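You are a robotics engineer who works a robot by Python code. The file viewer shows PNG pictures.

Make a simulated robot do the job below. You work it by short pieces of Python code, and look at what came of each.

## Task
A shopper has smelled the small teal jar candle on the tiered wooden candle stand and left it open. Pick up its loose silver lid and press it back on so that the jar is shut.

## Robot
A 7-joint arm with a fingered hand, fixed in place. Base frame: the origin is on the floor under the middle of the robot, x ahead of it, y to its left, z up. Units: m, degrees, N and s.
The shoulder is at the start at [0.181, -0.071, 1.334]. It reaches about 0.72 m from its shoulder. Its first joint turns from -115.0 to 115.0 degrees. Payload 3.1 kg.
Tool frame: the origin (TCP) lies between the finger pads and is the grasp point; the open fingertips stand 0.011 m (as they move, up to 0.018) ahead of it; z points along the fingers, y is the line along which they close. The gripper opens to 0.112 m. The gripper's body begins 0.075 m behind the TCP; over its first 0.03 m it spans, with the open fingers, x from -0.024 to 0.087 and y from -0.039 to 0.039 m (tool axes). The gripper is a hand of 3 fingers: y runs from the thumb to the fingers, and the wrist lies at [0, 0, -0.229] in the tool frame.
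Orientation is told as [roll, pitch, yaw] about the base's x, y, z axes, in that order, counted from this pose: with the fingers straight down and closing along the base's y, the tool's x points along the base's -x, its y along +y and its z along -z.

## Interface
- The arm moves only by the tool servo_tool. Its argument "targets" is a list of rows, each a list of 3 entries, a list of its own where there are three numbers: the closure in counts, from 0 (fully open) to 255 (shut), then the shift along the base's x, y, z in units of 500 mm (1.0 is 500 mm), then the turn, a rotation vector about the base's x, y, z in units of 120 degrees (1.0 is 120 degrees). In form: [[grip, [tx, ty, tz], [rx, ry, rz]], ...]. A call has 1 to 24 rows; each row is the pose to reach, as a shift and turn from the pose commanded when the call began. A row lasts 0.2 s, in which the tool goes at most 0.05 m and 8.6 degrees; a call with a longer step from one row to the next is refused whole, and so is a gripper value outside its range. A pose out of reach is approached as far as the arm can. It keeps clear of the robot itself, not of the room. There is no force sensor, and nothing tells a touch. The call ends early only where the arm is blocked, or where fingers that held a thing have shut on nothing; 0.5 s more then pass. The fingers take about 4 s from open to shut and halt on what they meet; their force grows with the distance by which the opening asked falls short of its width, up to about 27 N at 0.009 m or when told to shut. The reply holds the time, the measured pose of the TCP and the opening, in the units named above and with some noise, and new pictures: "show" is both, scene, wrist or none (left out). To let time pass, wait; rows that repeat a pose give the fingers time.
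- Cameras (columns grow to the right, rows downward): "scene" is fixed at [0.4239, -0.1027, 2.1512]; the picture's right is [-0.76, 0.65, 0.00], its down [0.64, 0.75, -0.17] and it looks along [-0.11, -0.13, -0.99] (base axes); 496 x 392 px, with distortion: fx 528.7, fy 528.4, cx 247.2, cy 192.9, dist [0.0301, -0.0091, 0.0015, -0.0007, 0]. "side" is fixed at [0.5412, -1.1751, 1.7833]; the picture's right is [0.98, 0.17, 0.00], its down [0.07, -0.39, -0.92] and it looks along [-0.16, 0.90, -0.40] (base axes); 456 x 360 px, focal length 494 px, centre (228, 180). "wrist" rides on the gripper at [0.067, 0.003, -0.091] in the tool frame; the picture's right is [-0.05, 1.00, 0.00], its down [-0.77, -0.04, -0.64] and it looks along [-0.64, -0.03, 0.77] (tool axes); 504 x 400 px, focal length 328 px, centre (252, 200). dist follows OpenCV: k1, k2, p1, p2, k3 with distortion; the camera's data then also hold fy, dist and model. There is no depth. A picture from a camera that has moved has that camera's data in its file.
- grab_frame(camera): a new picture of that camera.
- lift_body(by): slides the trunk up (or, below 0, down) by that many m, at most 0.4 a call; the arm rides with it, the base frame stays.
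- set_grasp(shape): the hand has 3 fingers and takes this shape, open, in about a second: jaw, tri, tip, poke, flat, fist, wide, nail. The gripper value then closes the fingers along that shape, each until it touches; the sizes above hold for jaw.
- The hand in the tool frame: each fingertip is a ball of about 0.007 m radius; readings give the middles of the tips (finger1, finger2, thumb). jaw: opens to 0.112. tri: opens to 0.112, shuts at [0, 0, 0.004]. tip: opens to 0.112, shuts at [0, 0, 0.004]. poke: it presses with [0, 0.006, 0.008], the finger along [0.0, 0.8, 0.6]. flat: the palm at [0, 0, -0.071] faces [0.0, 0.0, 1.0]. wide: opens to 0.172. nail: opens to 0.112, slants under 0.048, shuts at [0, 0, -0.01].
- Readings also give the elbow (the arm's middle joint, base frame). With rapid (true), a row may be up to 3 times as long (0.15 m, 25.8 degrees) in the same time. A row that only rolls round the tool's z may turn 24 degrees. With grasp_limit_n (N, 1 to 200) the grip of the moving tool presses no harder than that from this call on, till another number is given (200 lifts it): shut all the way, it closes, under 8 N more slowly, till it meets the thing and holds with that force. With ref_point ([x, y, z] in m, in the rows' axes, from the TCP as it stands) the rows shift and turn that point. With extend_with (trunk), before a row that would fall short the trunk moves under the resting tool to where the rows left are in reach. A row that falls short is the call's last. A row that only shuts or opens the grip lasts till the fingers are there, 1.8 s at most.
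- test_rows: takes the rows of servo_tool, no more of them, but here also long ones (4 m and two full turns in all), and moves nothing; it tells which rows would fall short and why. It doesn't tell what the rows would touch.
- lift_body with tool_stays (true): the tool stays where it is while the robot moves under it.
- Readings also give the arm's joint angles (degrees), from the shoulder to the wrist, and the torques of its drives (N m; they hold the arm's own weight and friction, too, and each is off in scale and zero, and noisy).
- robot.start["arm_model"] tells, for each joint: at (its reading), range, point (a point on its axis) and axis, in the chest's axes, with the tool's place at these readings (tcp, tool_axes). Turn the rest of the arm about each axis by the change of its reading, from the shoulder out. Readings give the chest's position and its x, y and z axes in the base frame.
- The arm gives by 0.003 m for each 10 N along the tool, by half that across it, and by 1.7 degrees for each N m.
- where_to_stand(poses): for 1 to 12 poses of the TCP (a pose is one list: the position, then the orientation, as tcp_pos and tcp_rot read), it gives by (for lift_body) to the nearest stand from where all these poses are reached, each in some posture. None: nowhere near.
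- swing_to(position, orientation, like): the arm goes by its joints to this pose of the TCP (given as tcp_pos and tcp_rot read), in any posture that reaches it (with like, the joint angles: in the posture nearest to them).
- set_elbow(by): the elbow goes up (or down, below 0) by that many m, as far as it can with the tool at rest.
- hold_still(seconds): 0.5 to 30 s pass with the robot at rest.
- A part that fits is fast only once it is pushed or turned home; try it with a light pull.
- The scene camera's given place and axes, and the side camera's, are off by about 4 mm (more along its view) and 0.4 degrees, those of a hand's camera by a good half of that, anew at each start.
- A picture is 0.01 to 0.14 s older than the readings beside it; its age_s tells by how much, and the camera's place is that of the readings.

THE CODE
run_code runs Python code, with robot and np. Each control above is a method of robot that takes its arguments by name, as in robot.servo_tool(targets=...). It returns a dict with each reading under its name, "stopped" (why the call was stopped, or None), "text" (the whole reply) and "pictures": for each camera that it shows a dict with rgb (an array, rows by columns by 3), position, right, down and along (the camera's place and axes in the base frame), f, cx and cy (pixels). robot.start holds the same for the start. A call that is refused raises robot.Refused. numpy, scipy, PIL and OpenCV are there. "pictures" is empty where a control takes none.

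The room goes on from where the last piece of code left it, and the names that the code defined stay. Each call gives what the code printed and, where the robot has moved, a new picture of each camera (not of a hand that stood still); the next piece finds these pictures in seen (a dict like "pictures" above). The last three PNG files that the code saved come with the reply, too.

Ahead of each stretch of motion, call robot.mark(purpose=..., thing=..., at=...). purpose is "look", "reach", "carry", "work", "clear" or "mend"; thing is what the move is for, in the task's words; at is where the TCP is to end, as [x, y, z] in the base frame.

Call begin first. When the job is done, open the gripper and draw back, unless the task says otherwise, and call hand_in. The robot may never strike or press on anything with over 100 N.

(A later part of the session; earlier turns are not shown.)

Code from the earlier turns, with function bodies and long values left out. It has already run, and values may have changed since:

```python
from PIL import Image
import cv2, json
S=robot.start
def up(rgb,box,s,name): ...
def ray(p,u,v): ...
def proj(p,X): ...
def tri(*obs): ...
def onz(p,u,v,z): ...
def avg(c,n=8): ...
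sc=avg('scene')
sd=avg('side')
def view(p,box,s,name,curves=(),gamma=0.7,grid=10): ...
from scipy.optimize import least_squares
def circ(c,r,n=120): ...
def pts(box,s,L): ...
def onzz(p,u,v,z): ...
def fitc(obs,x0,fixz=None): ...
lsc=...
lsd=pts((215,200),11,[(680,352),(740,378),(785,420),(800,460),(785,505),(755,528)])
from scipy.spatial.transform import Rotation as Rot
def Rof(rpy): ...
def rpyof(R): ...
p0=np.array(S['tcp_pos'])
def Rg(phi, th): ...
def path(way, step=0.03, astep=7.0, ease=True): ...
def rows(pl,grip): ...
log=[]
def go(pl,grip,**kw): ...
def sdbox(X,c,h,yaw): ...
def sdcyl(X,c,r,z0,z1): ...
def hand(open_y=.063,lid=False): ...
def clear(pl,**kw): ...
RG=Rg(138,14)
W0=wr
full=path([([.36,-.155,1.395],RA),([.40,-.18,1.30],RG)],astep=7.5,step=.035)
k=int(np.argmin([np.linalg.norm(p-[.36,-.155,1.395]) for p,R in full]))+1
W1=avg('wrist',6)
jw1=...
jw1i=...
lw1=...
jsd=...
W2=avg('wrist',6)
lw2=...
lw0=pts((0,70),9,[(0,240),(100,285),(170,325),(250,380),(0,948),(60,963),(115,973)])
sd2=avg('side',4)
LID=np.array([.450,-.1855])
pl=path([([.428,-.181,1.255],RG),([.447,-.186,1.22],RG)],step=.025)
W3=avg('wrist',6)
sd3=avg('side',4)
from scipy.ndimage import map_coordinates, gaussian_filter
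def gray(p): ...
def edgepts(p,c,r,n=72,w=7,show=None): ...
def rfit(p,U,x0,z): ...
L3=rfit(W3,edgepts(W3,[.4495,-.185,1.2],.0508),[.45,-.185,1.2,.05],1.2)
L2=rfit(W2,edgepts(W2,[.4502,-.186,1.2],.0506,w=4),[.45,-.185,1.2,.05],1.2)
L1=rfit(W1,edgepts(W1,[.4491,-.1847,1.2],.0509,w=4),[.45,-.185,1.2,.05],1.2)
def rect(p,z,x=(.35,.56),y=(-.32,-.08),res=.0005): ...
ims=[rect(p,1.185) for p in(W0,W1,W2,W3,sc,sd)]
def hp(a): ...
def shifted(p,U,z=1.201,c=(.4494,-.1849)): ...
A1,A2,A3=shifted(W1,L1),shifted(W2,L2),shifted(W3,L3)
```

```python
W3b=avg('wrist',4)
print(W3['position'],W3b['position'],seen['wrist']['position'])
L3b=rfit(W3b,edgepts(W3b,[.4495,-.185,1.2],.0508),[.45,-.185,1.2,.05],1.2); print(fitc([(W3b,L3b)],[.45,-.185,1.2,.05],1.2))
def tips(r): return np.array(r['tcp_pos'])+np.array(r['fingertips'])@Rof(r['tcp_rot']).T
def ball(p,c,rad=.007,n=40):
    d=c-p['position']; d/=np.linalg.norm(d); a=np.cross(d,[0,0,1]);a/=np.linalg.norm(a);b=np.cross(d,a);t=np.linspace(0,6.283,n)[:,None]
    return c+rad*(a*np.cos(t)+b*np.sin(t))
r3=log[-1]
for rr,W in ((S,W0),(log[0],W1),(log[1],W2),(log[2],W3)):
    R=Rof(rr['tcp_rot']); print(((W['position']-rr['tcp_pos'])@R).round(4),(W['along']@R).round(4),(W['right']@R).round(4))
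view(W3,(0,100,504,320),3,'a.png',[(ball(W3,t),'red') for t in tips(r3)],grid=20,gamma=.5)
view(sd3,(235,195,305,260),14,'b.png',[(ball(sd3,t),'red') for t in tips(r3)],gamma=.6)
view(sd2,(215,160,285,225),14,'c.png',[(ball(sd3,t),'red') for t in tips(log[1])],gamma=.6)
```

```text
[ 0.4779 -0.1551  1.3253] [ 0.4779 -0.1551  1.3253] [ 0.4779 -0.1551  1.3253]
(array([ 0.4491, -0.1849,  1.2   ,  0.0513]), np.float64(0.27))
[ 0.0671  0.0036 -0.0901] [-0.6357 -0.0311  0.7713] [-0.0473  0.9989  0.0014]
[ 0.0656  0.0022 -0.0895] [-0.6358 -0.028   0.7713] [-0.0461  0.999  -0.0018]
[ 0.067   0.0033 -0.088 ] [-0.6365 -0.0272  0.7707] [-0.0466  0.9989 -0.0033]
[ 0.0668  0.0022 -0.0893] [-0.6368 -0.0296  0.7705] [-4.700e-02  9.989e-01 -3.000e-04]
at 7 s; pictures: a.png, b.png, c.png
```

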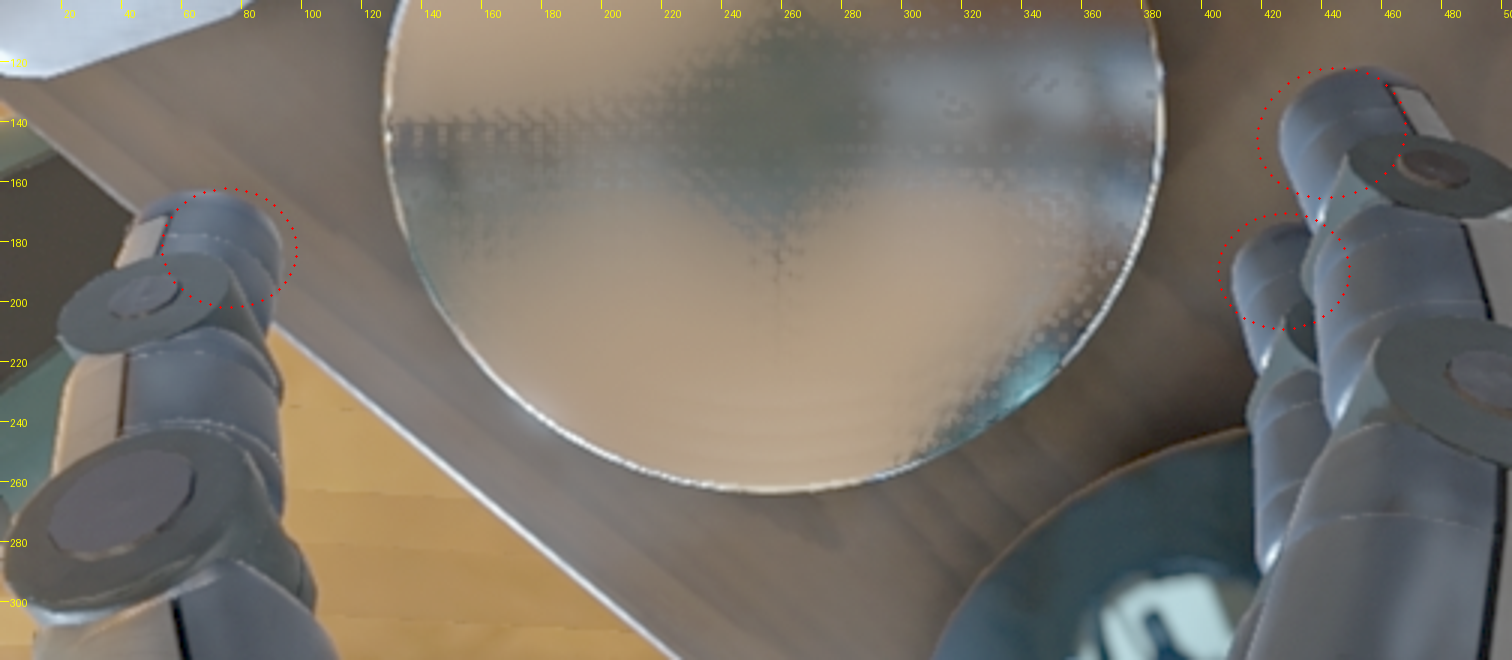

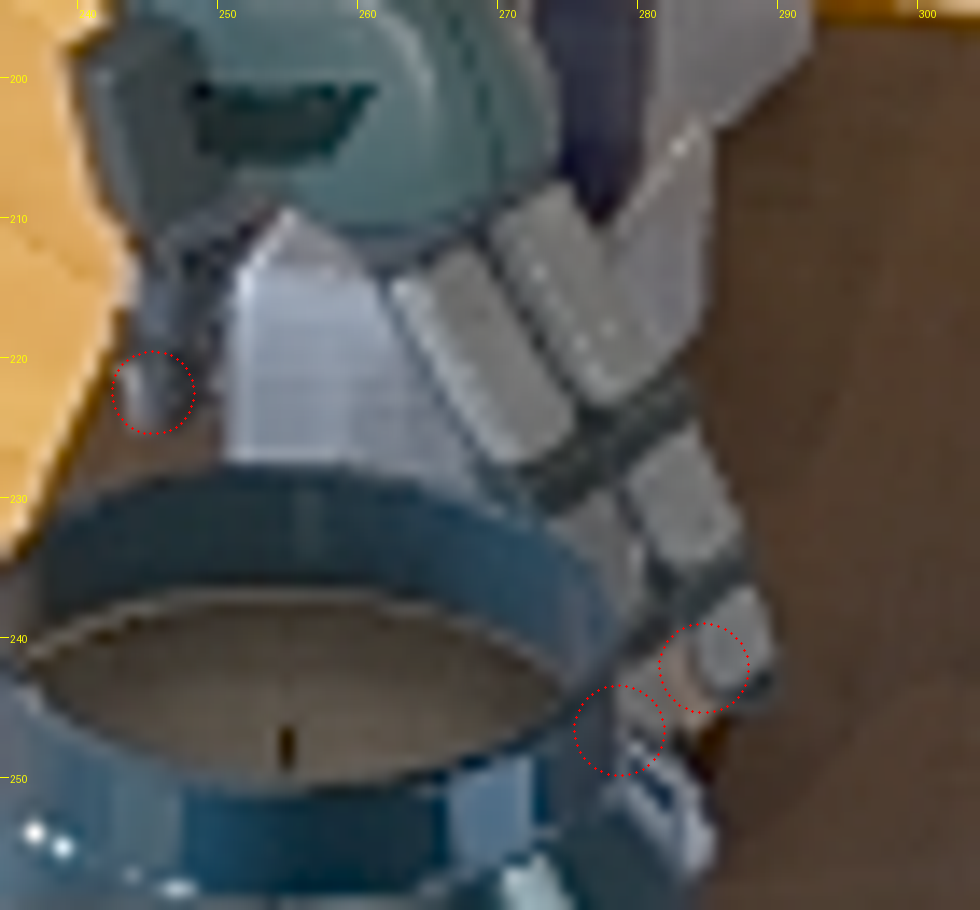

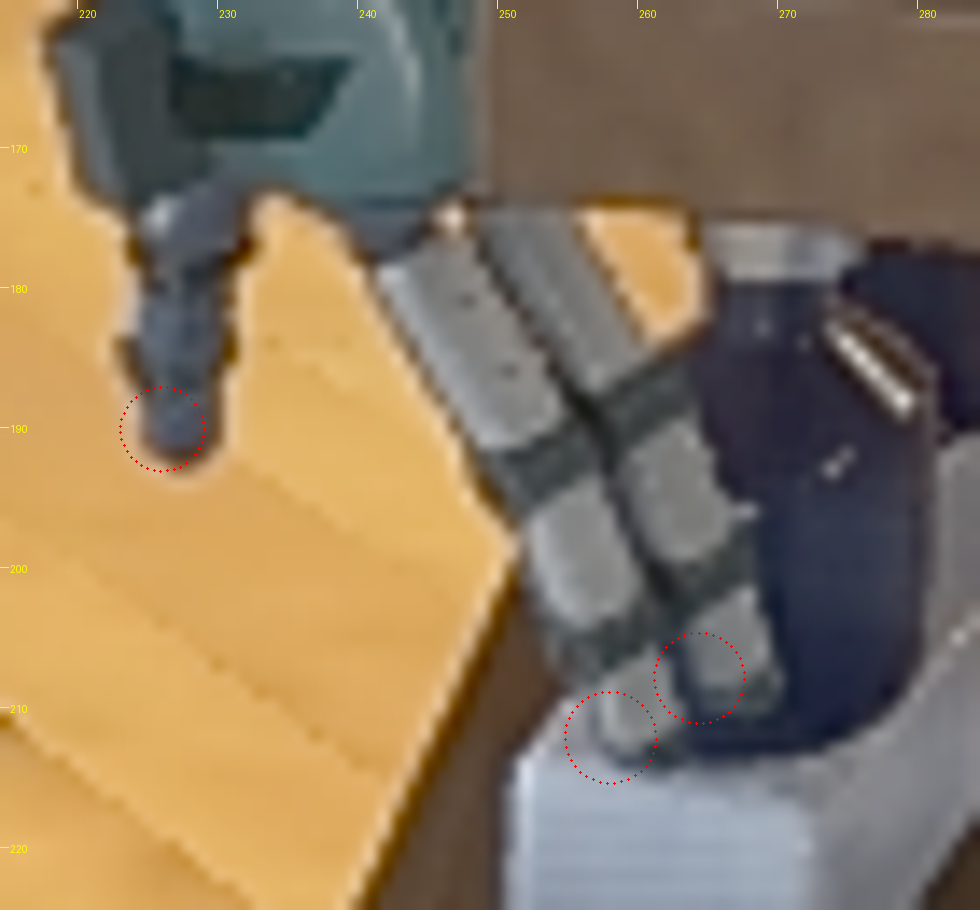

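```python
PG=np.array([.4484,-.1858,1.2003])
pl=[(np.array([.4484,-.1858,1.212]),RG),(np.array([.4484,-.1858,1.204]),RG),(PG,RG),(PG,RG),(PG,RG)]
r=go(pl,[0,0,0,0,255],grasp_limit_n=20)
W4=avg('wrist',6); sd4=avg('side',4); sc4=avg('scene',4)
CAM=np.array([.067,.003,-.091])
def Rcam(W): return np.stack([W['right'],W['down'],W['along']],1)
RC=Rof([0,0,0]).T@Rcam(W0)
def tool(W):
    R=Rot.from_matrix(Rcam(W)@RC.T).as_matrix(); return W['position']-R@CAM,R
for W in(W0,W1,W2,W3,W4): p,R=tool(W); print(p.round(4),rpyof(R).round(2))
view(W4,(0,0,504,400),2,'a.png',[(circ([.4492,-.1849,1.201],.0507),'red')],grid=50)
```

```text
time: 9.3
tcp_pos: [0.4468, -0.1864, 1.201]
tcp_rot: [0.0, 14.2, -132.0]
width: 0.0971
shape: jaw
fingertips: [[0.0093, 0.0538, 0.0046], [-0.0097, 0.0532, 0.0048], [0.0002, -0.0548, 0.0038]]
joint angles: [64.0, -44.6, 22.2, 112.5, 19.9, 41.4, 8.2]
joint torques: [0.14, 0.72, -8.42, -3.56, -0.04, 0.08, -0.05]
elbow: [0.2335, -0.164, 1.5595]
joints allow a turn about the tool's z of: [180.0, -190.0]
trunk travel left (down, up): [-0.931, 0.059]
chest position: [0.0004, -0.0001, 1.3537]
chest axes: [[1.0, 0.0, -0.0008], [0.0, 1.0, 0.0005], [0.0008, -0.0005, 1.0]]
cmd [ 0.4484 -0.1858  1.2003] [   0.   14. -132.] stopped None
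[0.3567 0.0852 1.4184] [ 0.  0. -0.]
[ 0.3592 -0.1585  1.3915] [  4.49   8.49 -76.24]
[ 0.4006 -0.181   1.2983] [-1.3000e-01  1.4040e+01 -1.3226e+02]
[ 0.4469 -0.185   1.2208] [   0.     14.02 -131.98]
[ 0.4481 -0.186   1.2014] [ 8.000e-02  1.396e+01 -1.320e+02]
at 9 s; pictures: scene, wrist, side, a.png
```

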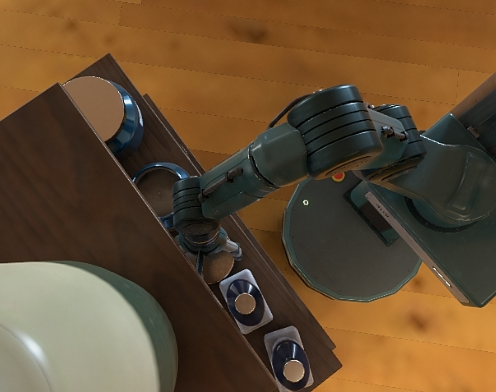

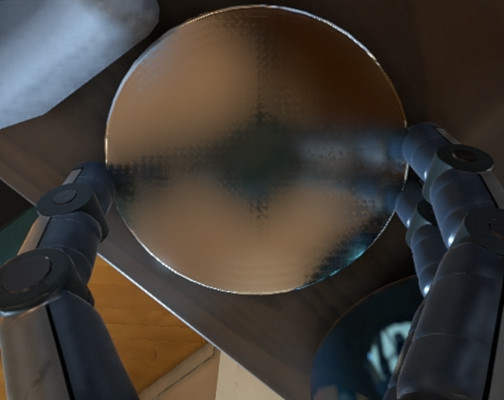

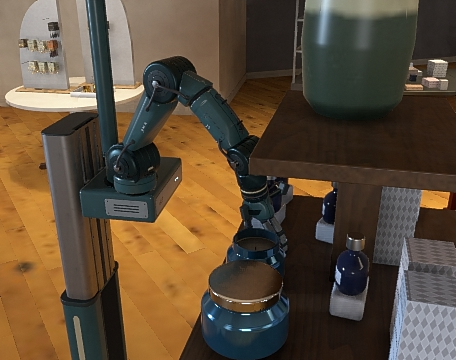

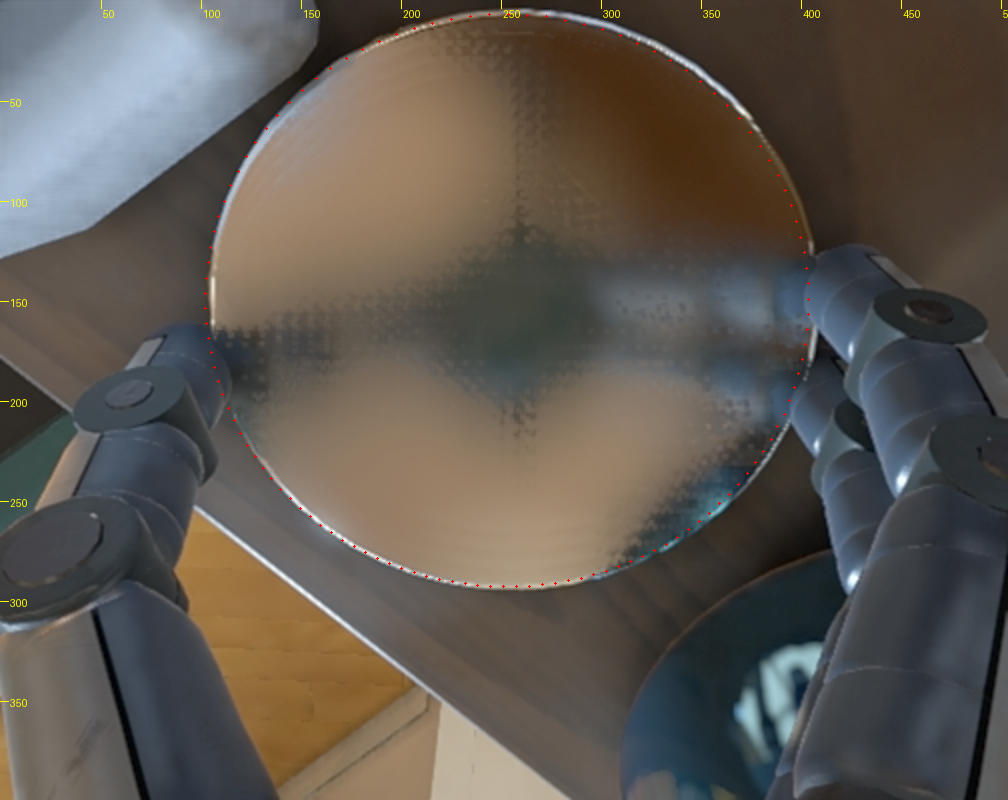

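```python
view(sc,(125,155,205,235),13,'a.png',gamma=.55)
view(W1,(180,170,380,400),5,'b.png',gamma=.55)
view(W2,(330,115,504,345),5,'c.png',gamma=.55)
```

```text
at 9 s; pictures: a.png, b.png, c.png
```

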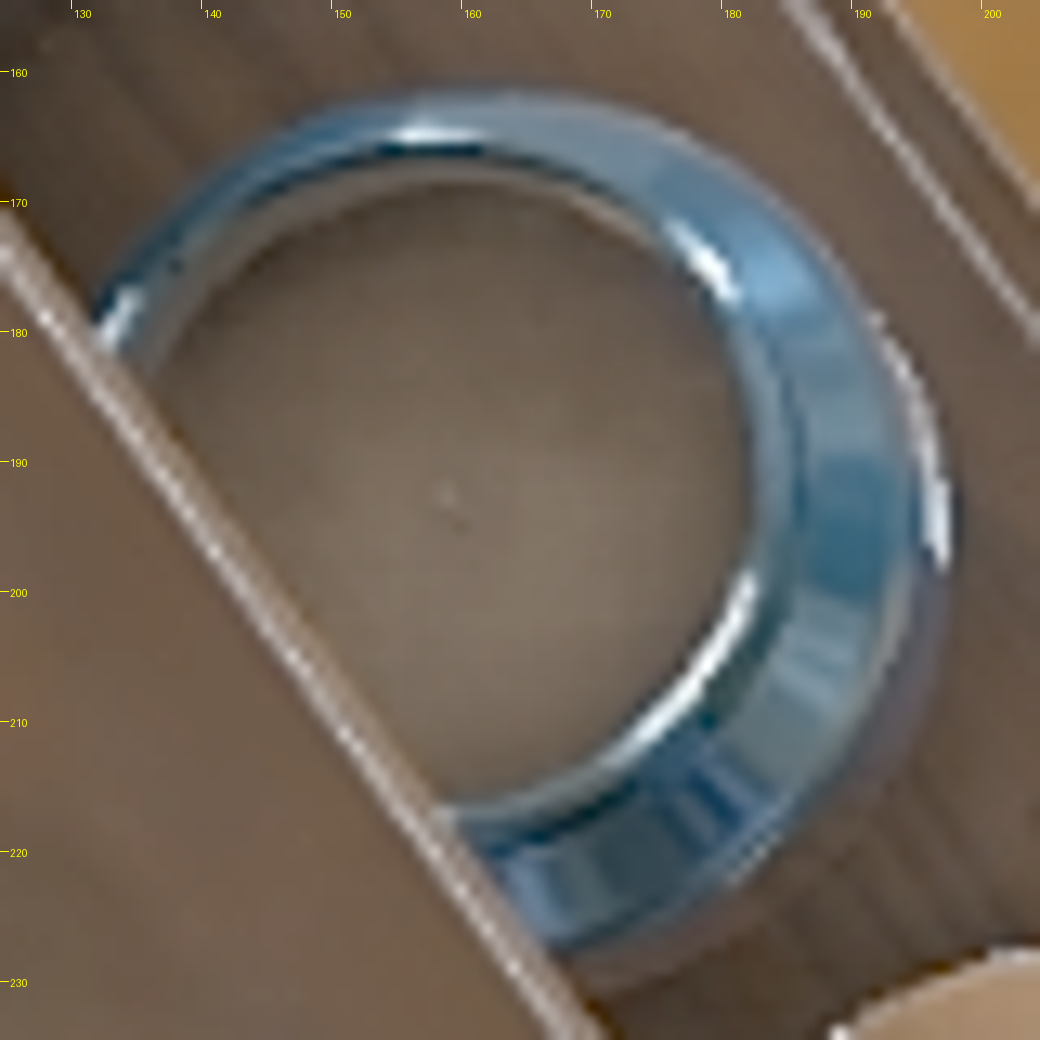

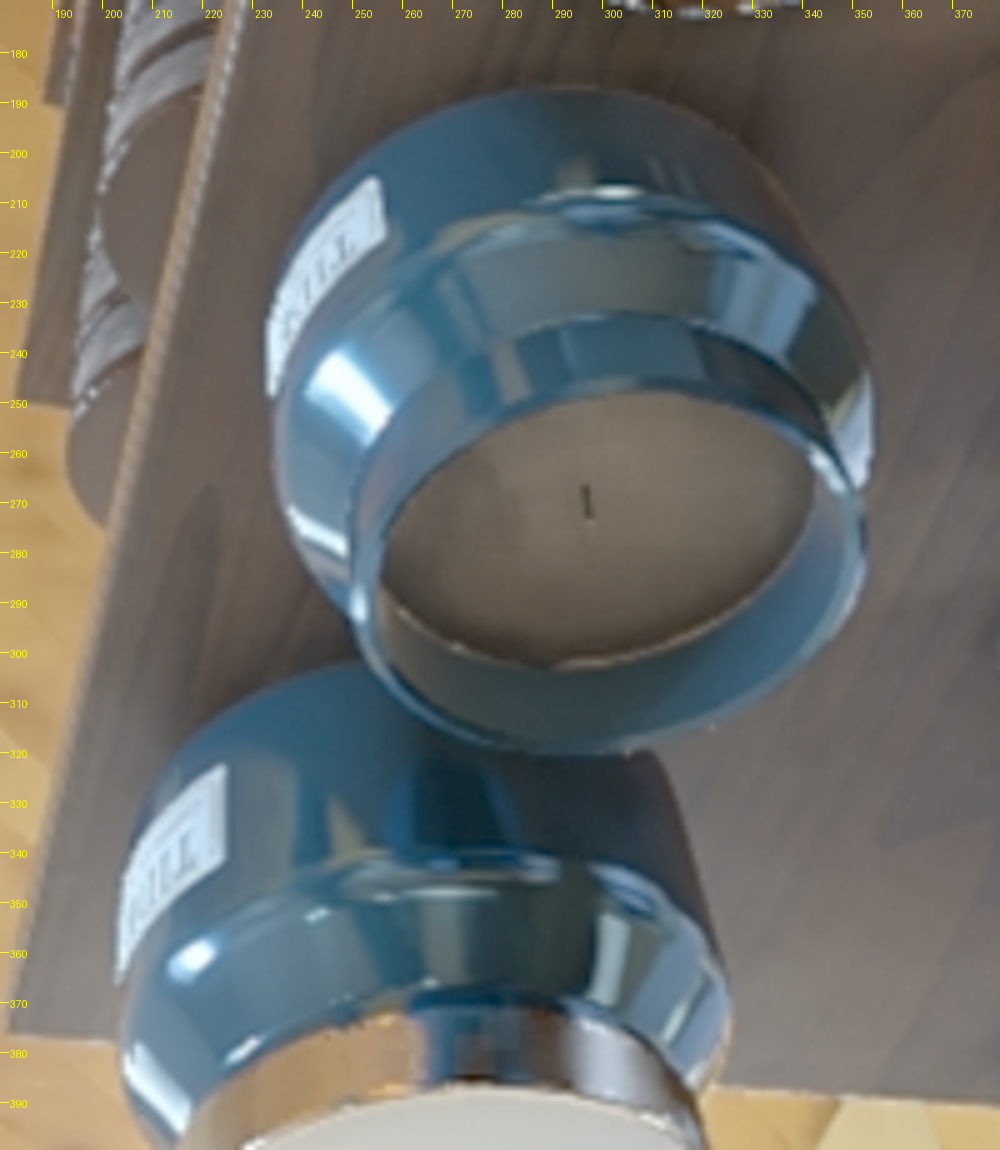

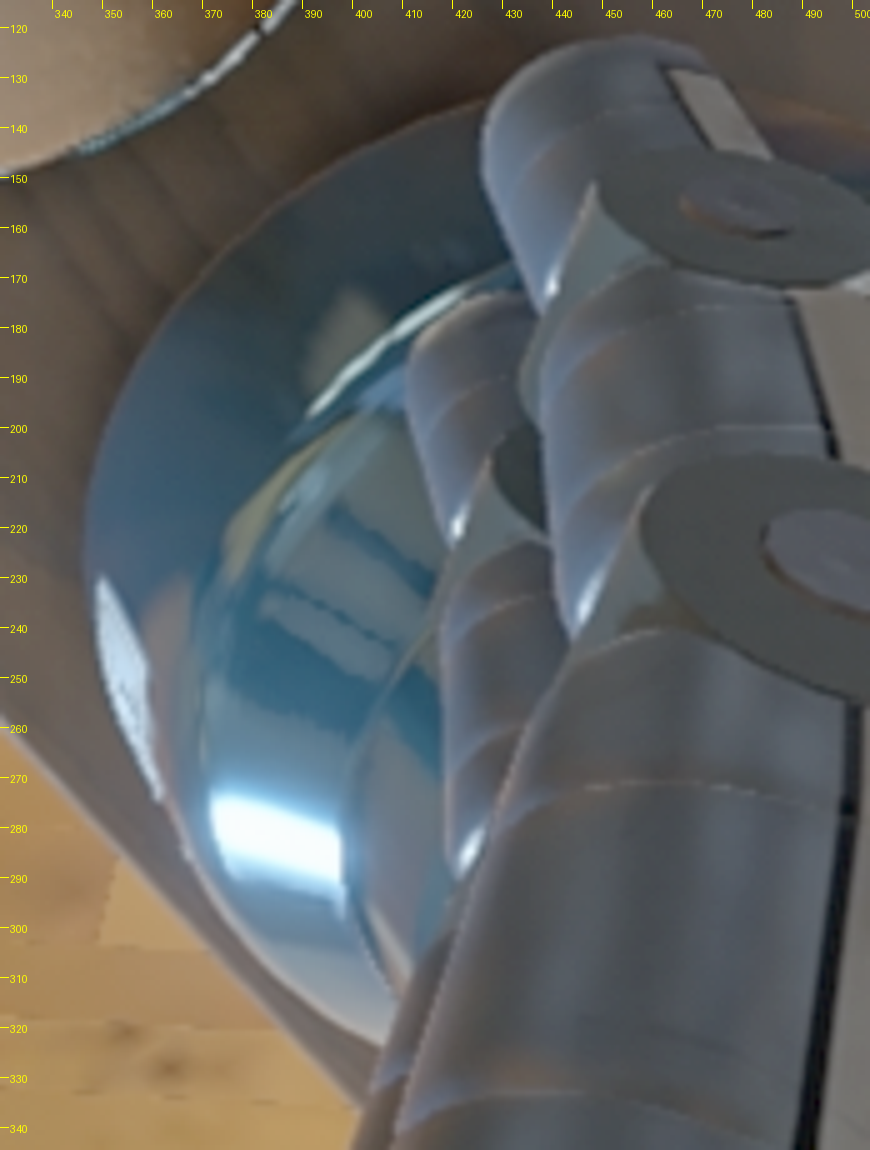

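```python
jsc_i=pts((125,155),13,[(150,372),(210,285),(290,222),(370,192),(460,182),(550,200),(630,240),(700,300),(740,380),(757,480),(742,570),(690,668),(610,752),(530,792),(450,804)])
jsc_o=pts((125,155),13,[(195,258),(270,200),(360,168),(460,158),(560,178),(640,218),(530,817),(460,828)])
jb1=pts((180,170),5,[(325,185),(380,140),(460,102),(560,85),(650,97),(720,135),(780,195)])
jb2=pts((330,115),5,[(85,530),(100,430),(145,340),(220,250),(300,188),(390,135),(470,102)])
jn1=pts((230,205),8,[(170,480),(228,385),(320,305),(420,255),(530,226),(620,222),(720,240),(800,275),(870,328),(920,395)])
jn2=pts((330,115),5,[(425,630),(375,710),(350,780),(343,850),(358,920),(392,995)])
camsB={'sc':sc,'sd':sd,'W0':W0,'W1':W1,'W2':W2,'W3':W3}
Cobs=[('lid','W1',L1[::4],.5),('lid','W2',L2[::3],.5),('lid','W3',L3[::4],.5),('lid','sc',lsc,.4),('lid','sd',lsd,.6),('lid','W0',lw0,1.),
 ('mo','W1',jw1,.6),('mo','sd',jsd,.5),('mo','sc',jsc_o,.5),('mi','W1',jw1i,.6),('mi','sc',jsc_i,.5),('nb','W1',jn1,.7),('nb','W2',jn2,1.2),('bot','W1',jb1,.7),('bot','W2',jb2,.7)]
Pobs=[('wt','W1',pts((230,205),8,(545,553)),.6),('wb','W1',pts((230,205),8,(536,497)),.6),('wt','sc',pts((125,155),13,(447,494)),.4),('wb','sc',pts((125,155),13,(463,527)),.6),('wt','sd',pts((215,200),11,(446,513)),.4),('wb','sd',pts((215,200),11,(446,552)),.6),
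 ('c1','W1',pts((180,170),5,(6,1034)),1.5),('c1','sc',np.array([109.,53.2]),1.),('c2','sc',np.array([342,366.]),1.),('c2','W0',np.array([285.5,61]),1.5),('c2','sd',np.array([256.,191.2]),1.),
 ('led','sc',np.array([305.7,202.5]),.6),('led','W1',np.array([141,16.5]),.7),('led','W2',np.array([193.5,130.3]),.7),
 ('es','sc',np.array([338.3,175]),.6),('es','W1',np.array([89.5,6.5]),1),('es','W2',np.array([165.6,160.3]),.7)]
def tt(W,v): p,R=tool(W); return p+R@np.array(v)
Kobs=[(tt(W2,[0,-.0635,.004]),'sd',pts((215,160),14,(180,430)),.5),(tt(W0,[0,-.0635,.004]),'sd',pts((195,0),8,(359,975)),.5),(tt(W0,[-.0095,.063,.005]),'sd',pts((195,0),8,(443,873)),.5),(tt(W0,[0,-.0635,.004]),'sc',pts((320,290),6,(132,176)),.7)]
def unpack(x):
    d={};i=0
    for k,n in LAY: d[k]=x[i:i+n]; i+=n
    return d
def adjcam(p,d,k):
    q=dict(p); R=Rcam(p); pos=np.array(p['position'],float)
    if k.startswith('W'):
        pos=pos+R@d['we'][:3]; R=R@Rot.from_rotvec(d['we'][3:]).as_matrix()
    if k in d: pos=pos+d[k][:3]; R=Rot.from_rotvec(d[k][3:]).as_matrix()@R
    q['position']=pos; q['right'],q['down'],q['along']=R.T; return q
def cres(p,U,c,r,N=None):
    # back-project on the circle's plane, radial error, in px
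    N=np.array([0,0,1.]) if N is None else N
    if 'dist' in p:
        K=np.array([[p['f'],0,p['cx']],[0,p['fy'],p['cy']],[0,0,1]]); xy=cv2.undistortPoints(U.reshape(-1,1,2).astype(float),K,np.array(p['dist'],float))[:,0]
    else: xy=(U-[p['cx'],p['cy']])/p['f']
    D=np.c_[xy,np.ones(len(U))]@Rcam(p).T; X=p['position']+D*(((c-p['position'])@N)/(D@N))[:,None]
    e=X-c; e/=np.linalg.norm(e,axis=1)[:,None]; Y=c+r*e; a=proj(p,Y); T=proj(p,Y+1e-4*np.cross(N,e))-a; T/=np.linalg.norm(T,axis=1)[:,None]
    return (U-a)[:,0]*T[:,1]-(U-a)[:,1]*T[:,0]
def BA(extra=None):
    global LAY
    init={'we':np.zeros(6),**{k:np.zeros(6) for k in camsB},'lid':[.4494,-.185,1.201,.0507],'jar':[.443,-.315],'m':[1.277,.047,.044],'nb':[1.261],'bot':[1.19,.059],'w':[1.262,1.254],'c1':[.346,-.61,1.186],'c2':[.391,.116,1.186],'led':[.02,-.2,.15],'es':[-.12,-.2,.17]}
    if extra: init.update(extra[0])
    LAY=[(k,len(v)) for k,v in init.items()]; x0=np.concatenate([np.array(v,float) for v in init.values()])
    def res(x,verb=False):
        d=unpack(x); C={k:adjcam(p,d,k) for k,p in camsB.items()}; J=d['jar']; out=[]
        G={'lid':(d['lid'][:3],d['lid'][3]),'mo':(np.r_[J,d['m'][0]],d['m'][1]),'mi':(np.r_[J,d['m'][0]],d['m'][2]),'nb':(np.r_[J,d['nb'][0]],d['m'][1]),'bot':(np.r_[J,d['bot'][0]],d['bot'][1])}
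        Q={'wt':np.r_[J,d['w'][0]],'wb':np.r_[J,d['w'][1]],**{k:d[k] for k in('c1','c2','led','es')}}
        for g,k,U,s in Cobs:
            e=cres(C[k],U,*G[g]); out.append(e/s)
            if verb: print(g,k,np.sqrt((e**2).mean()).round(2),end='; ')
        for g,k,U,s in Pobs:
            e=proj(C[k],Q[g])[0]-U; out.append(e/s)
            if verb: print(g,k,e.round(1),end='; ')
        for X,k,U,s in Kobs:
            e=proj(C[k],X)[0]-U; out.append(e/s)
            if verb: print('tip',k,e.round(1),end='; ')
        out.append(d['we']/np.r_[[.0015]*3,[.004]*3])
        for k in camsB: out.append(d[k]/(np.r_[[.0005]*3,[.002]*3] if k[0]=='W' else np.r_[[.004]*3,[.006]*3]))
        if extra: out+=extra[1](d,C,verb)
        return np.concatenate(out)
    r=least_squares(res,x0,x_scale=.001,loss='soft_l1',f_scale=2); res(r.x,True); d=unpack(r.x); s=unpack(np.sqrt(np.diag(np.linalg.inv(r.jac.T@r.jac)))); print()
    for k in d: print(k,d[k].round(4),s[k].round(4))
    return d
D=BA()
```

```text
lid W1 0.24; lid W2 0.3; lid W3 0.28; lid sc 0.32; lid sd 0.25; lid W0 0.39; mo W1 0.6; mo sd 0.14; mo sc 0.77; mi W1 0.67; mi sc 0.57; nb W1 0.25; nb W2 0.75; bot W1 0.41; bot W2 0.42; wt W1 [ 0.4 -0.2]; wb W1 [-0.3  0.1]; wt sc [0.6 1.6]; wb sc [ 0.2 -0. ]; wt sd [ 0.2 -0.4]; wb sd [0.1 0. ]; c1 W1 [-1.8 -0. ]; c1 sc [-0.7  0.7]; c2 sc [-0.1 -1.3]; c2 W0 [1.4 0.9]; c2 sd [-0.1  0.2]; led sc [0.2 0.2]; led W1 [0.  0.1]; led W2 [0.2 0.2]; es sc [-0. -0.]; es W1 [ 0.1 -0.2]; es W2 [0.  0.1]; tip sd [0.5 0.3]; tip sd [0.1 0. ]; tip sd [-0. -0.]; tip sc [0.4 0.3]; 
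we [-0.0007  0.0005  0.005   0.0076  0.0007 -0.0005] [0.0007 0.0009 0.0012 0.0026 0.0025 0.0025]
sc [-0.0028  0.0043  0.0087 -0.0048 -0.0018 -0.006 ] [0.0023 0.0022 0.0031 0.0024 0.0025 0.003 ]
sd [-0.0024  0.004   0.0004 -0.0047  0.0052 -0.0005] [0.0031 0.0035 0.0034 0.0026 0.0039 0.0023]
W0 [ 0.      0.0001 -0.      0.0011  0.0003 -0.0004] [0.0005 0.0005 0.0005 0.0019 0.0019 0.002 ]
W1 [ 0.0003 -0.0006 -0.0003  0.0008 -0.0002 -0.0008] [0.0005 0.0005 0.0005 0.0016 0.0016 0.0018]
W2 [-0.0004  0.0007  0.0008  0.0008  0.0016  0.0015] [0.0004 0.0005 0.0005 0.0017 0.0018 0.0019]
W3 [ 0.0005 -0.0001 -0.0006  0.0002 -0.001   0.0002] [0.0005 0.0004 0.0005 0.0019 0.0019 0.002 ]
lid [ 0.4485 -0.1852  1.1962  0.0506] [0.0006 0.0007 0.0013 0.0002]
jar [ 0.441  -0.3133] [0.0008 0.001 ]
m [1.2745 0.0462 0.0425] [0.0012 0.0002 0.0002]
nb [1.257] [0.0013]
bot [1.195  0.0588] [0.0018 0.0006]
w [1.2585 1.2492] [0.0014 0.0014]
c1 [ 0.3425 -0.6186  1.1748] [0.0023 0.0043 0.0046]
c2 [0.3894 0.1163 1.179 ] [0.0014 0.0016 0.0033]
led [ 0.0717 -0.1851  0.2177] [0.0099 0.0032 0.0424]
es [-0.0906 -0.1851  0.2157] [0.0116 0.0033 0.0332]
at 9 s; pictures: none, as the robot has not moved
```

```python
sd4=avg('side',12)
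r4=log[-1]
ims=[]
for p in(sd,sd3,sd4):
    view(p,(270,222,296,256),20,'t.png',gamma=.5); ims.append(np.array(Image.open('t.png')))
Image.fromarray(np.hstack(ims)).save('a.png')
ims=[]
for p,rr in((W3,r3),(W4,r4)):
    pp,RR=tool(p); T=pp+np.array(rr['fingertips'])@RR.T
    view(p,(10,120,150,250),5,'t.png',[(ball(p,t),'red') for t in T],gamma=.45); a=np.array(Image.open('t.png'))
    view(p,(364,110,504,240),5,'t.png',[(ball(p,t),'red') for t in T],gamma=.45); ims.append(np.hstack([a,np.array(Image.open('t.png'))]))
import os; os.remove('t.png')
Image.fromarray(np.vstack(ims)).save('b.png')
```

```text
at 9 s; pictures: a.png, b.png
```

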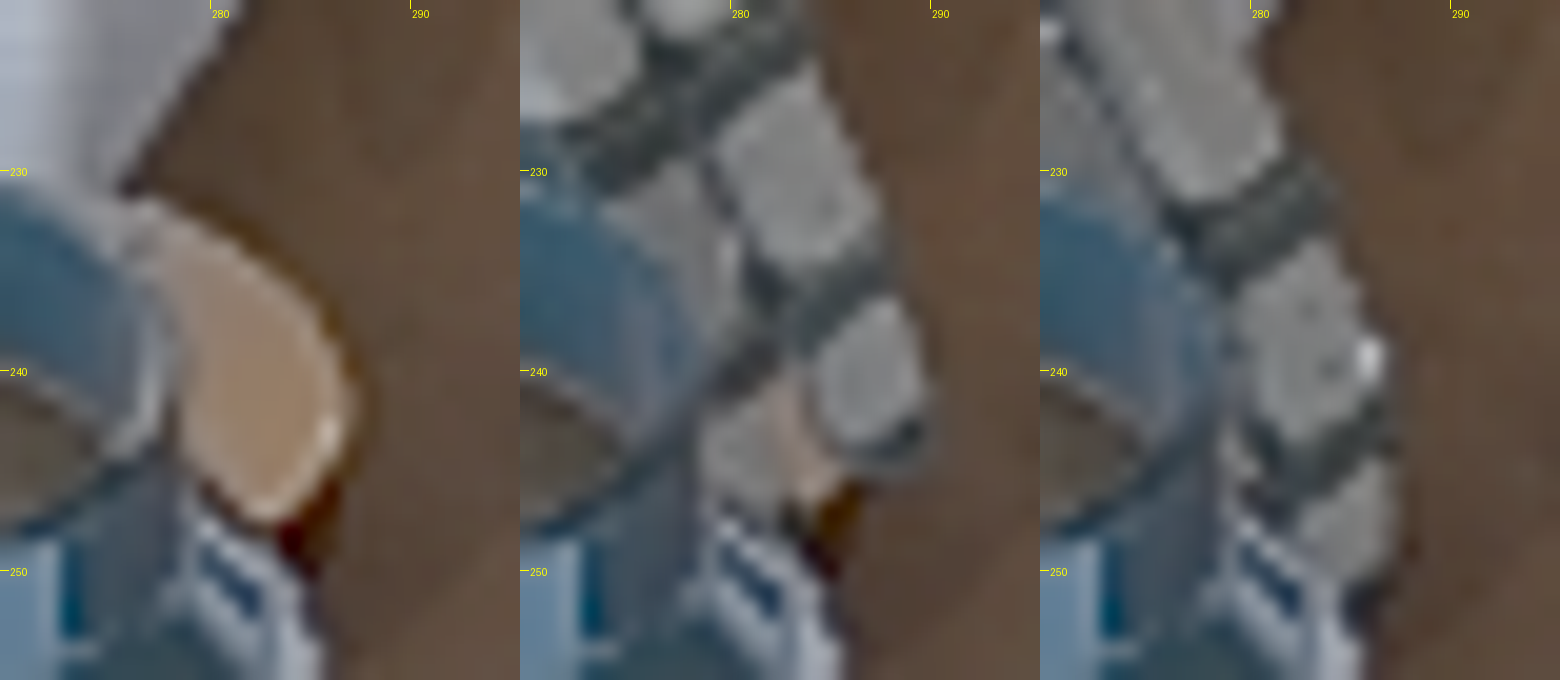

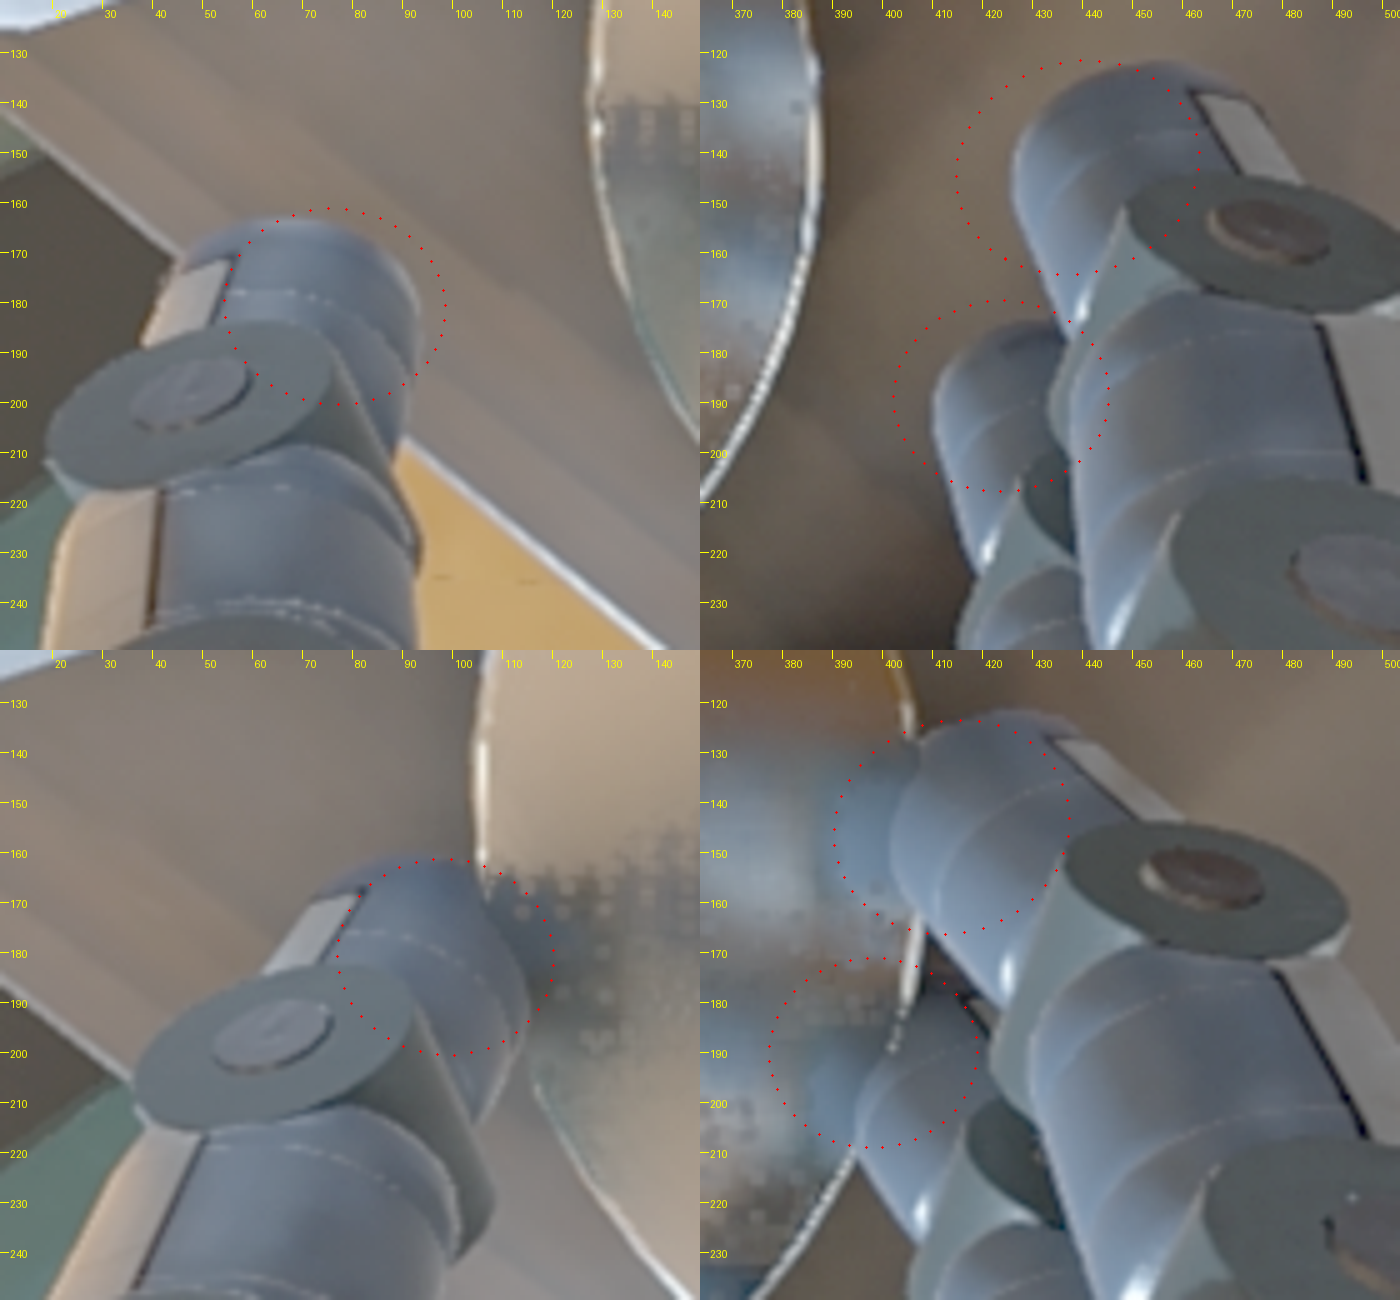

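```python
def fused(W,r,pc,Rc):
    p,R=tool(W); pm=(p+np.array(r['tcp_pos'])+pc)/3; Rm=Rot.from_matrix([R,Rof(r['tcp_rot']),Rc]).mean().as_matrix()
    q=dict(W); q['position']=pm+Rm@CAM; q['right'],q['down'],q['along']=(Rm@RC).T; return q
F0=fused(W0,S,p0,Rof([0,0,0])); F1=fused(W1,log[0],*full[k-1]) if isinstance(k,int) else None
F2=fused(W2,log[1],np.array([.4,-.18,1.3]),RG); F3=fused(W3,log[2],np.array([.447,-.186,1.22]),RG); F4=fused(W4,log[3],PG,RG)
camsB.update(W0=F0,W1=F1,W2=F2,W3=F3)
Kobs=[(tt(F2,[0,-.063,.004]),'sd',pts((215,160),14,(180,428)),.5),(tt(F0,[0,-.063,.004]),'sd',pts((195,0),8,(359,975)),.5),(tt(F0,[-.0095,.0624,.005]),'sd',pts((195,0),8,(443,873)),.5),(tt(F0,[0,-.063,.004]),'sc',pts((320,290),6,(132,176)),.7)]
FT=np.array(r3['fingertips'])
sil=[(0,(364+313/5,110+165/5)),(0,(364+450/5,110+62/5)),(1,(364+233/5,110+405/5)),(1,(364+340/5,110+321/5)),(2,(10+417/5,120+310/5)),(2,(10+300/5,120+220/5))]
def ex(d,C,verb):
    pos=CAM+RC@d['we'][:3]; R=RC@Rot.from_rotvec(d['we'][3:]).as_matrix(); e=[]
    for i,(u,v) in sil:
        D_=R@[(u-252)/328.4,(v-200)/328.4,1]; D_/=np.linalg.norm(D_); e.append(np.linalg.norm(np.cross(FT[i]-pos,D_))-d['rt'][0])
    if verb: print('sil',np.round(e,4))
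    return [np.array(e)/.0004,(d['rt']-.007)/.0006,[(d['lid'][2]-1.1978)/.001]]
D=BA(({'rt':[.007]},ex))
scA,sdA=adjcam(sc,D,'sc'),adjcam(sd,D,'sd')
c,_=tri((scA,59,83),(sdA,249.5,157.5)); print(c,[onz(scA,u,v,c[2]) for u,v in [(120,164),(181.5,250)]])
JAR=D['jar'].copy()
def hand(open_y=.063,lid=False,_h=hand):
    L=_h(open_y).tolist()
    if lid:
        for X in circ([0,0,-.011],.043,24): L.append([*(RG.T@X),.008])
    return np.array(L)
RP=Rg(95,14)
way=[([.441,-.186,1.222],RG),([.415,-.188,1.272],Rg(132,14)),([.412,-.225,1.311],Rg(114,14)),([JAR[0]-.001,JAR[1],1.306],RP)]
pl=path(way,step=.025,astep=6); clear(pl,open_y=.055,lid=True)
print(robot.test_rows(targets=rows(pl,255))['text'])
```

```text
lid W1 0.24; lid W2 0.27; lid W3 0.27; lid sc 0.31; lid sd 0.25; lid W0 0.3; mo W1 0.63; mo sd 0.13; mo sc 0.8; mi W1 0.69; mi sc 0.59; nb W1 0.26; nb W2 0.72; bot W1 0.45; bot W2 0.42; wt W1 [ 0.5 -0.2]; wb W1 [-0.2  0.1]; wt sc [0.6 1.6]; wb sc [ 0.2 -0. ]; wt sd [ 0.2 -0.4]; wb sd [0.1 0. ]; c1 W1 [-1.5 -0. ]; c1 sc [-0.6  0.6]; c2 sc [-0.2 -1.5]; c2 W0 [1.7 1. ]; c2 sd [-0.2  0.2]; led sc [0.2 0.1]; led W1 [ 0.1 -0. ]; led W2 [0.2 0.3]; es sc [-0.1 -0.1]; es W1 [ 0.2 -0.3]; es W2 [-0.  0.]; tip sd [0.4 0.1]; tip sd [0.1 0.1]; tip sd [-0.   0.1]; tip sc [0.2 0.2]; sil [-0.0002  0.0002  0.0003 -0.0004 -0.     -0.    ]

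we [-0.0008 -0.0003  0.0048  0.0059  0.0011 -0.0007] [0.0004 0.0006 0.0007 0.0024 0.0023 0.0021]
sc [-0.0025  0.0051  0.0094 -0.0053 -0.0015 -0.005 ] [0.0022 0.0022 0.0027 0.0024 0.0024 0.0027]
sd [-0.002   0.0049  0.001  -0.0048  0.0047  0.0002] [0.003  0.0032 0.0034 0.0026 0.0036 0.0022]
W0 [ 0.      0.0001 -0.      0.0012  0.     -0.0001] [0.0005 0.0005 0.0005 0.0019 0.0018 0.0019]
W1 [ 0.0003 -0.0012 -0.0003  0.0004 -0.0002 -0.0006] [0.0004 0.0006 0.0005 0.0016 0.0016 0.0017]
W2 [-0.0002  0.0003  0.0004  0.0003  0.001   0.0009] [0.0004 0.0004 0.0004 0.0016 0.0017 0.0018]
W3 [ 0.0002  0.0003 -0.      0.0006 -0.0001 -0.    ] [0.0004 0.0004 0.0004 0.0019 0.0018 0.002 ]
lid [ 0.4486 -0.1848  1.197   0.0506] [0.0004 0.0005 0.0008 0.0002]
jar [ 0.4412 -0.3129] [0.0006 0.0008]
m [1.2753 0.0463 0.0425] [0.0008 0.0002 0.0002]
nb [1.2579] [0.0009]
bot [1.1956 0.0588] [0.0016 0.0006]
w [1.2593 1.25  ] [0.001  0.0011]
c1 [ 0.3427 -0.6179  1.1767] [0.0021 0.0042 0.0044]
c2 [0.3891 0.1162 1.1799] [0.0014 0.0016 0.0032]
led [ 0.0717 -0.1858  0.2211] [0.0093 0.0031 0.04  ]
es [-0.0905 -0.1859  0.2186] [0.011  0.0032 0.0315]
rt [0.0066] [0.0004]
[ 0.4437 -0.4537  1.5053] [array([ 0.4495, -0.3177,  1.5053]), array([ 0.4591, -0.1829,  1.5053])]
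[ 0.445 -0.186  1.212] [   0.   14. -132.] {'tier': 0.021, 'block': 0.004, 'bottle': 0.027, 'jar': 0.016}
[ 0.434 -0.186  1.235] [   0.   14. -133.] {'tier': 0.02, 'block': 0.007, 'bottle': 0.016, 'jar': 0.012}
[ 0.42  -0.187  1.258] [   0.   14. -136.] {'tier': 0.033, 'block': 0.015, 'bottle': 0.019, 'jar': 0.015}
[ 0.414 -0.189  1.277] [   0.   14. -140.] {'block': 0.031, 'bottle': 0.022, 'jar': 0.018}
[ 0.413 -0.198  1.294] [   0.   14. -146.] {'bottle': 0.031, 'jar': 0.014}
[ 0.412 -0.213  1.307] [   0.   14. -152.] {'tier': 0.034, 'jar': 0.017}
[ 0.412 -0.229  1.311] [  -0.   14. -157.] {'tier': 0.03, 'jar': 0.016}
[ 0.416 -0.248  1.311] [   0.   14. -162.] {'tier': 0.03, 'jar': 0.016}
[ 0.424 -0.272  1.31 ] [  -0.   14. -167.] {'tier': 0.028, 'jar': 0.015}
[ 0.434 -0.298  1.308] [   0.   14. -172.] {'tier': 0.028, 'jar': 0.013}
[ 0.44  -0.313  1.306] [   0.   14. -175.] {'tier': 0.022, 'jar': 0.011, 'big': 0.033}
every row is in reach
fingertips at the last pose, as now bent (base frame): [[0.454, -0.366, 1.304], [0.435, -0.368, 1.299], [0.435, -0.259, 1.303]]
at 9 s; pictures: scene, wrist, side
```

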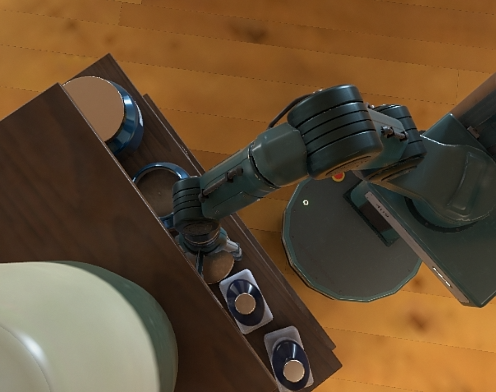

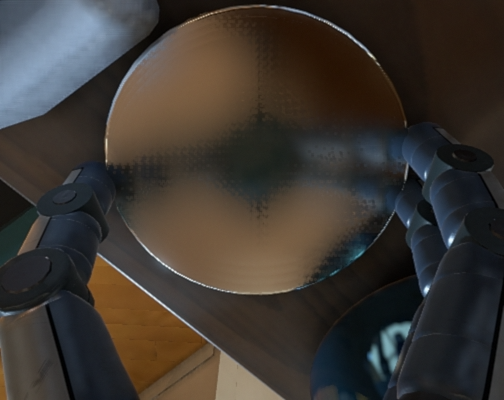

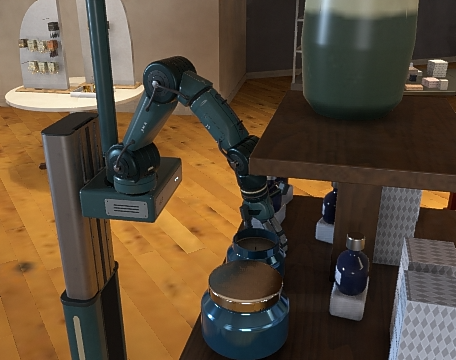

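```python
def toolcam(W):
    q=dict(W); q['position']=CAM+RC@D['we'][:3]; q['right'],q['down'],q['along']=(RC@Rot.from_rotvec(D['we'][3:]).as_matrix()).T; return q
def levelcam(W):
    # camera in a frame at the TCP whose axes are the base's at the grasp
    q=toolcam(W); q['position']=RG@q['position']; q['right'],q['down'],q['along']=(RG@Rcam(q)).T; return q
def inhand(W,c0=(.0005,.0005,-.004),w=8):
    q=levelcam(W); U=edgepts(q,c0,.0506,n=120,w=w)
    U=U[~(((U[:,0]<130)&(U[:,1]>155)&(U[:,1]<215))|((U[:,0]>385)&(U[:,1]>120)&(U[:,1]<218)))]
    def res(x):
        N=np.r_[x[3:5],1];N/=np.linalg.norm(N); return cres(q,U,x[:3],.0506,N)
    r=least_squares(res,np.r_[c0,0,0],x_scale=.001,loss='cauchy',f_scale=.5)
    print('in hand',r.x[:3].round(4),'tilt',np.degrees(r.x[3:]).round(2),'n',len(U),'med',np.median(abs(r.fun)).round(2)); return r.x
h4=inhand(W4)
robot.mark(purpose='carry',thing='silver lid',at=[.440,-.313,1.29])
r=go(pl[:4],255); rest=pl[4:]
W5=avg('wrist',4); h5=inhand(W5); sd5=avg('side',6); sc5=avg('scene',6)
view(sd5,(195,160,305,270),9,'a.png',gamma=.6)
```

```text
in hand [ 0.0009  0.0006 -0.0036] tilt [0.01 0.01] n 92 med 0.23
time: 10.2
tcp_pos: [0.419, -0.188, 1.2639]
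tcp_rot: [0.2, 14.3, -136.6]
width: 0.0626
shape: jaw
fingertips: [[0.0098, 0.0351, 0.005], [-0.0103, 0.0358, 0.0047], [-0.0003, -0.0393, 0.0039]]
joint angles: [64.9, -43.7, 8.5, 114.7, 16.4, 51.5, 15.8]
joint torques: [-0.29, 0.87, -6.85, -4.48, 0.09, 0.0, -0.04]
elbow: [0.182, -0.1483, 1.5822]
joints allow a turn about the tool's z of: [170.0, -190.0]
trunk travel left (down, up): [-0.931, 0.059]
chest position: [0.0002, -0.0005, 1.354]
chest axes: [[1.0, 0.0, 0.0002], [0.0, 1.0, 0.0004], [-0.0002, -0.0004, 1.0]]
stopped in row 4: the held thing left the tool; the commanded pose is now the measured one
cmd [ 0.4145 -0.1889  1.2768] [   0.    14.  -139.7] stopped stopped in row 4: the held thing left the tool; the commanded pose is now the measured one
in hand [ 0.015  -0.0066  0.0264] tilt [ 73.97 -33.99] n 14 med 0.32
at 12 s; pictures: scene, wrist, side, a.png
```

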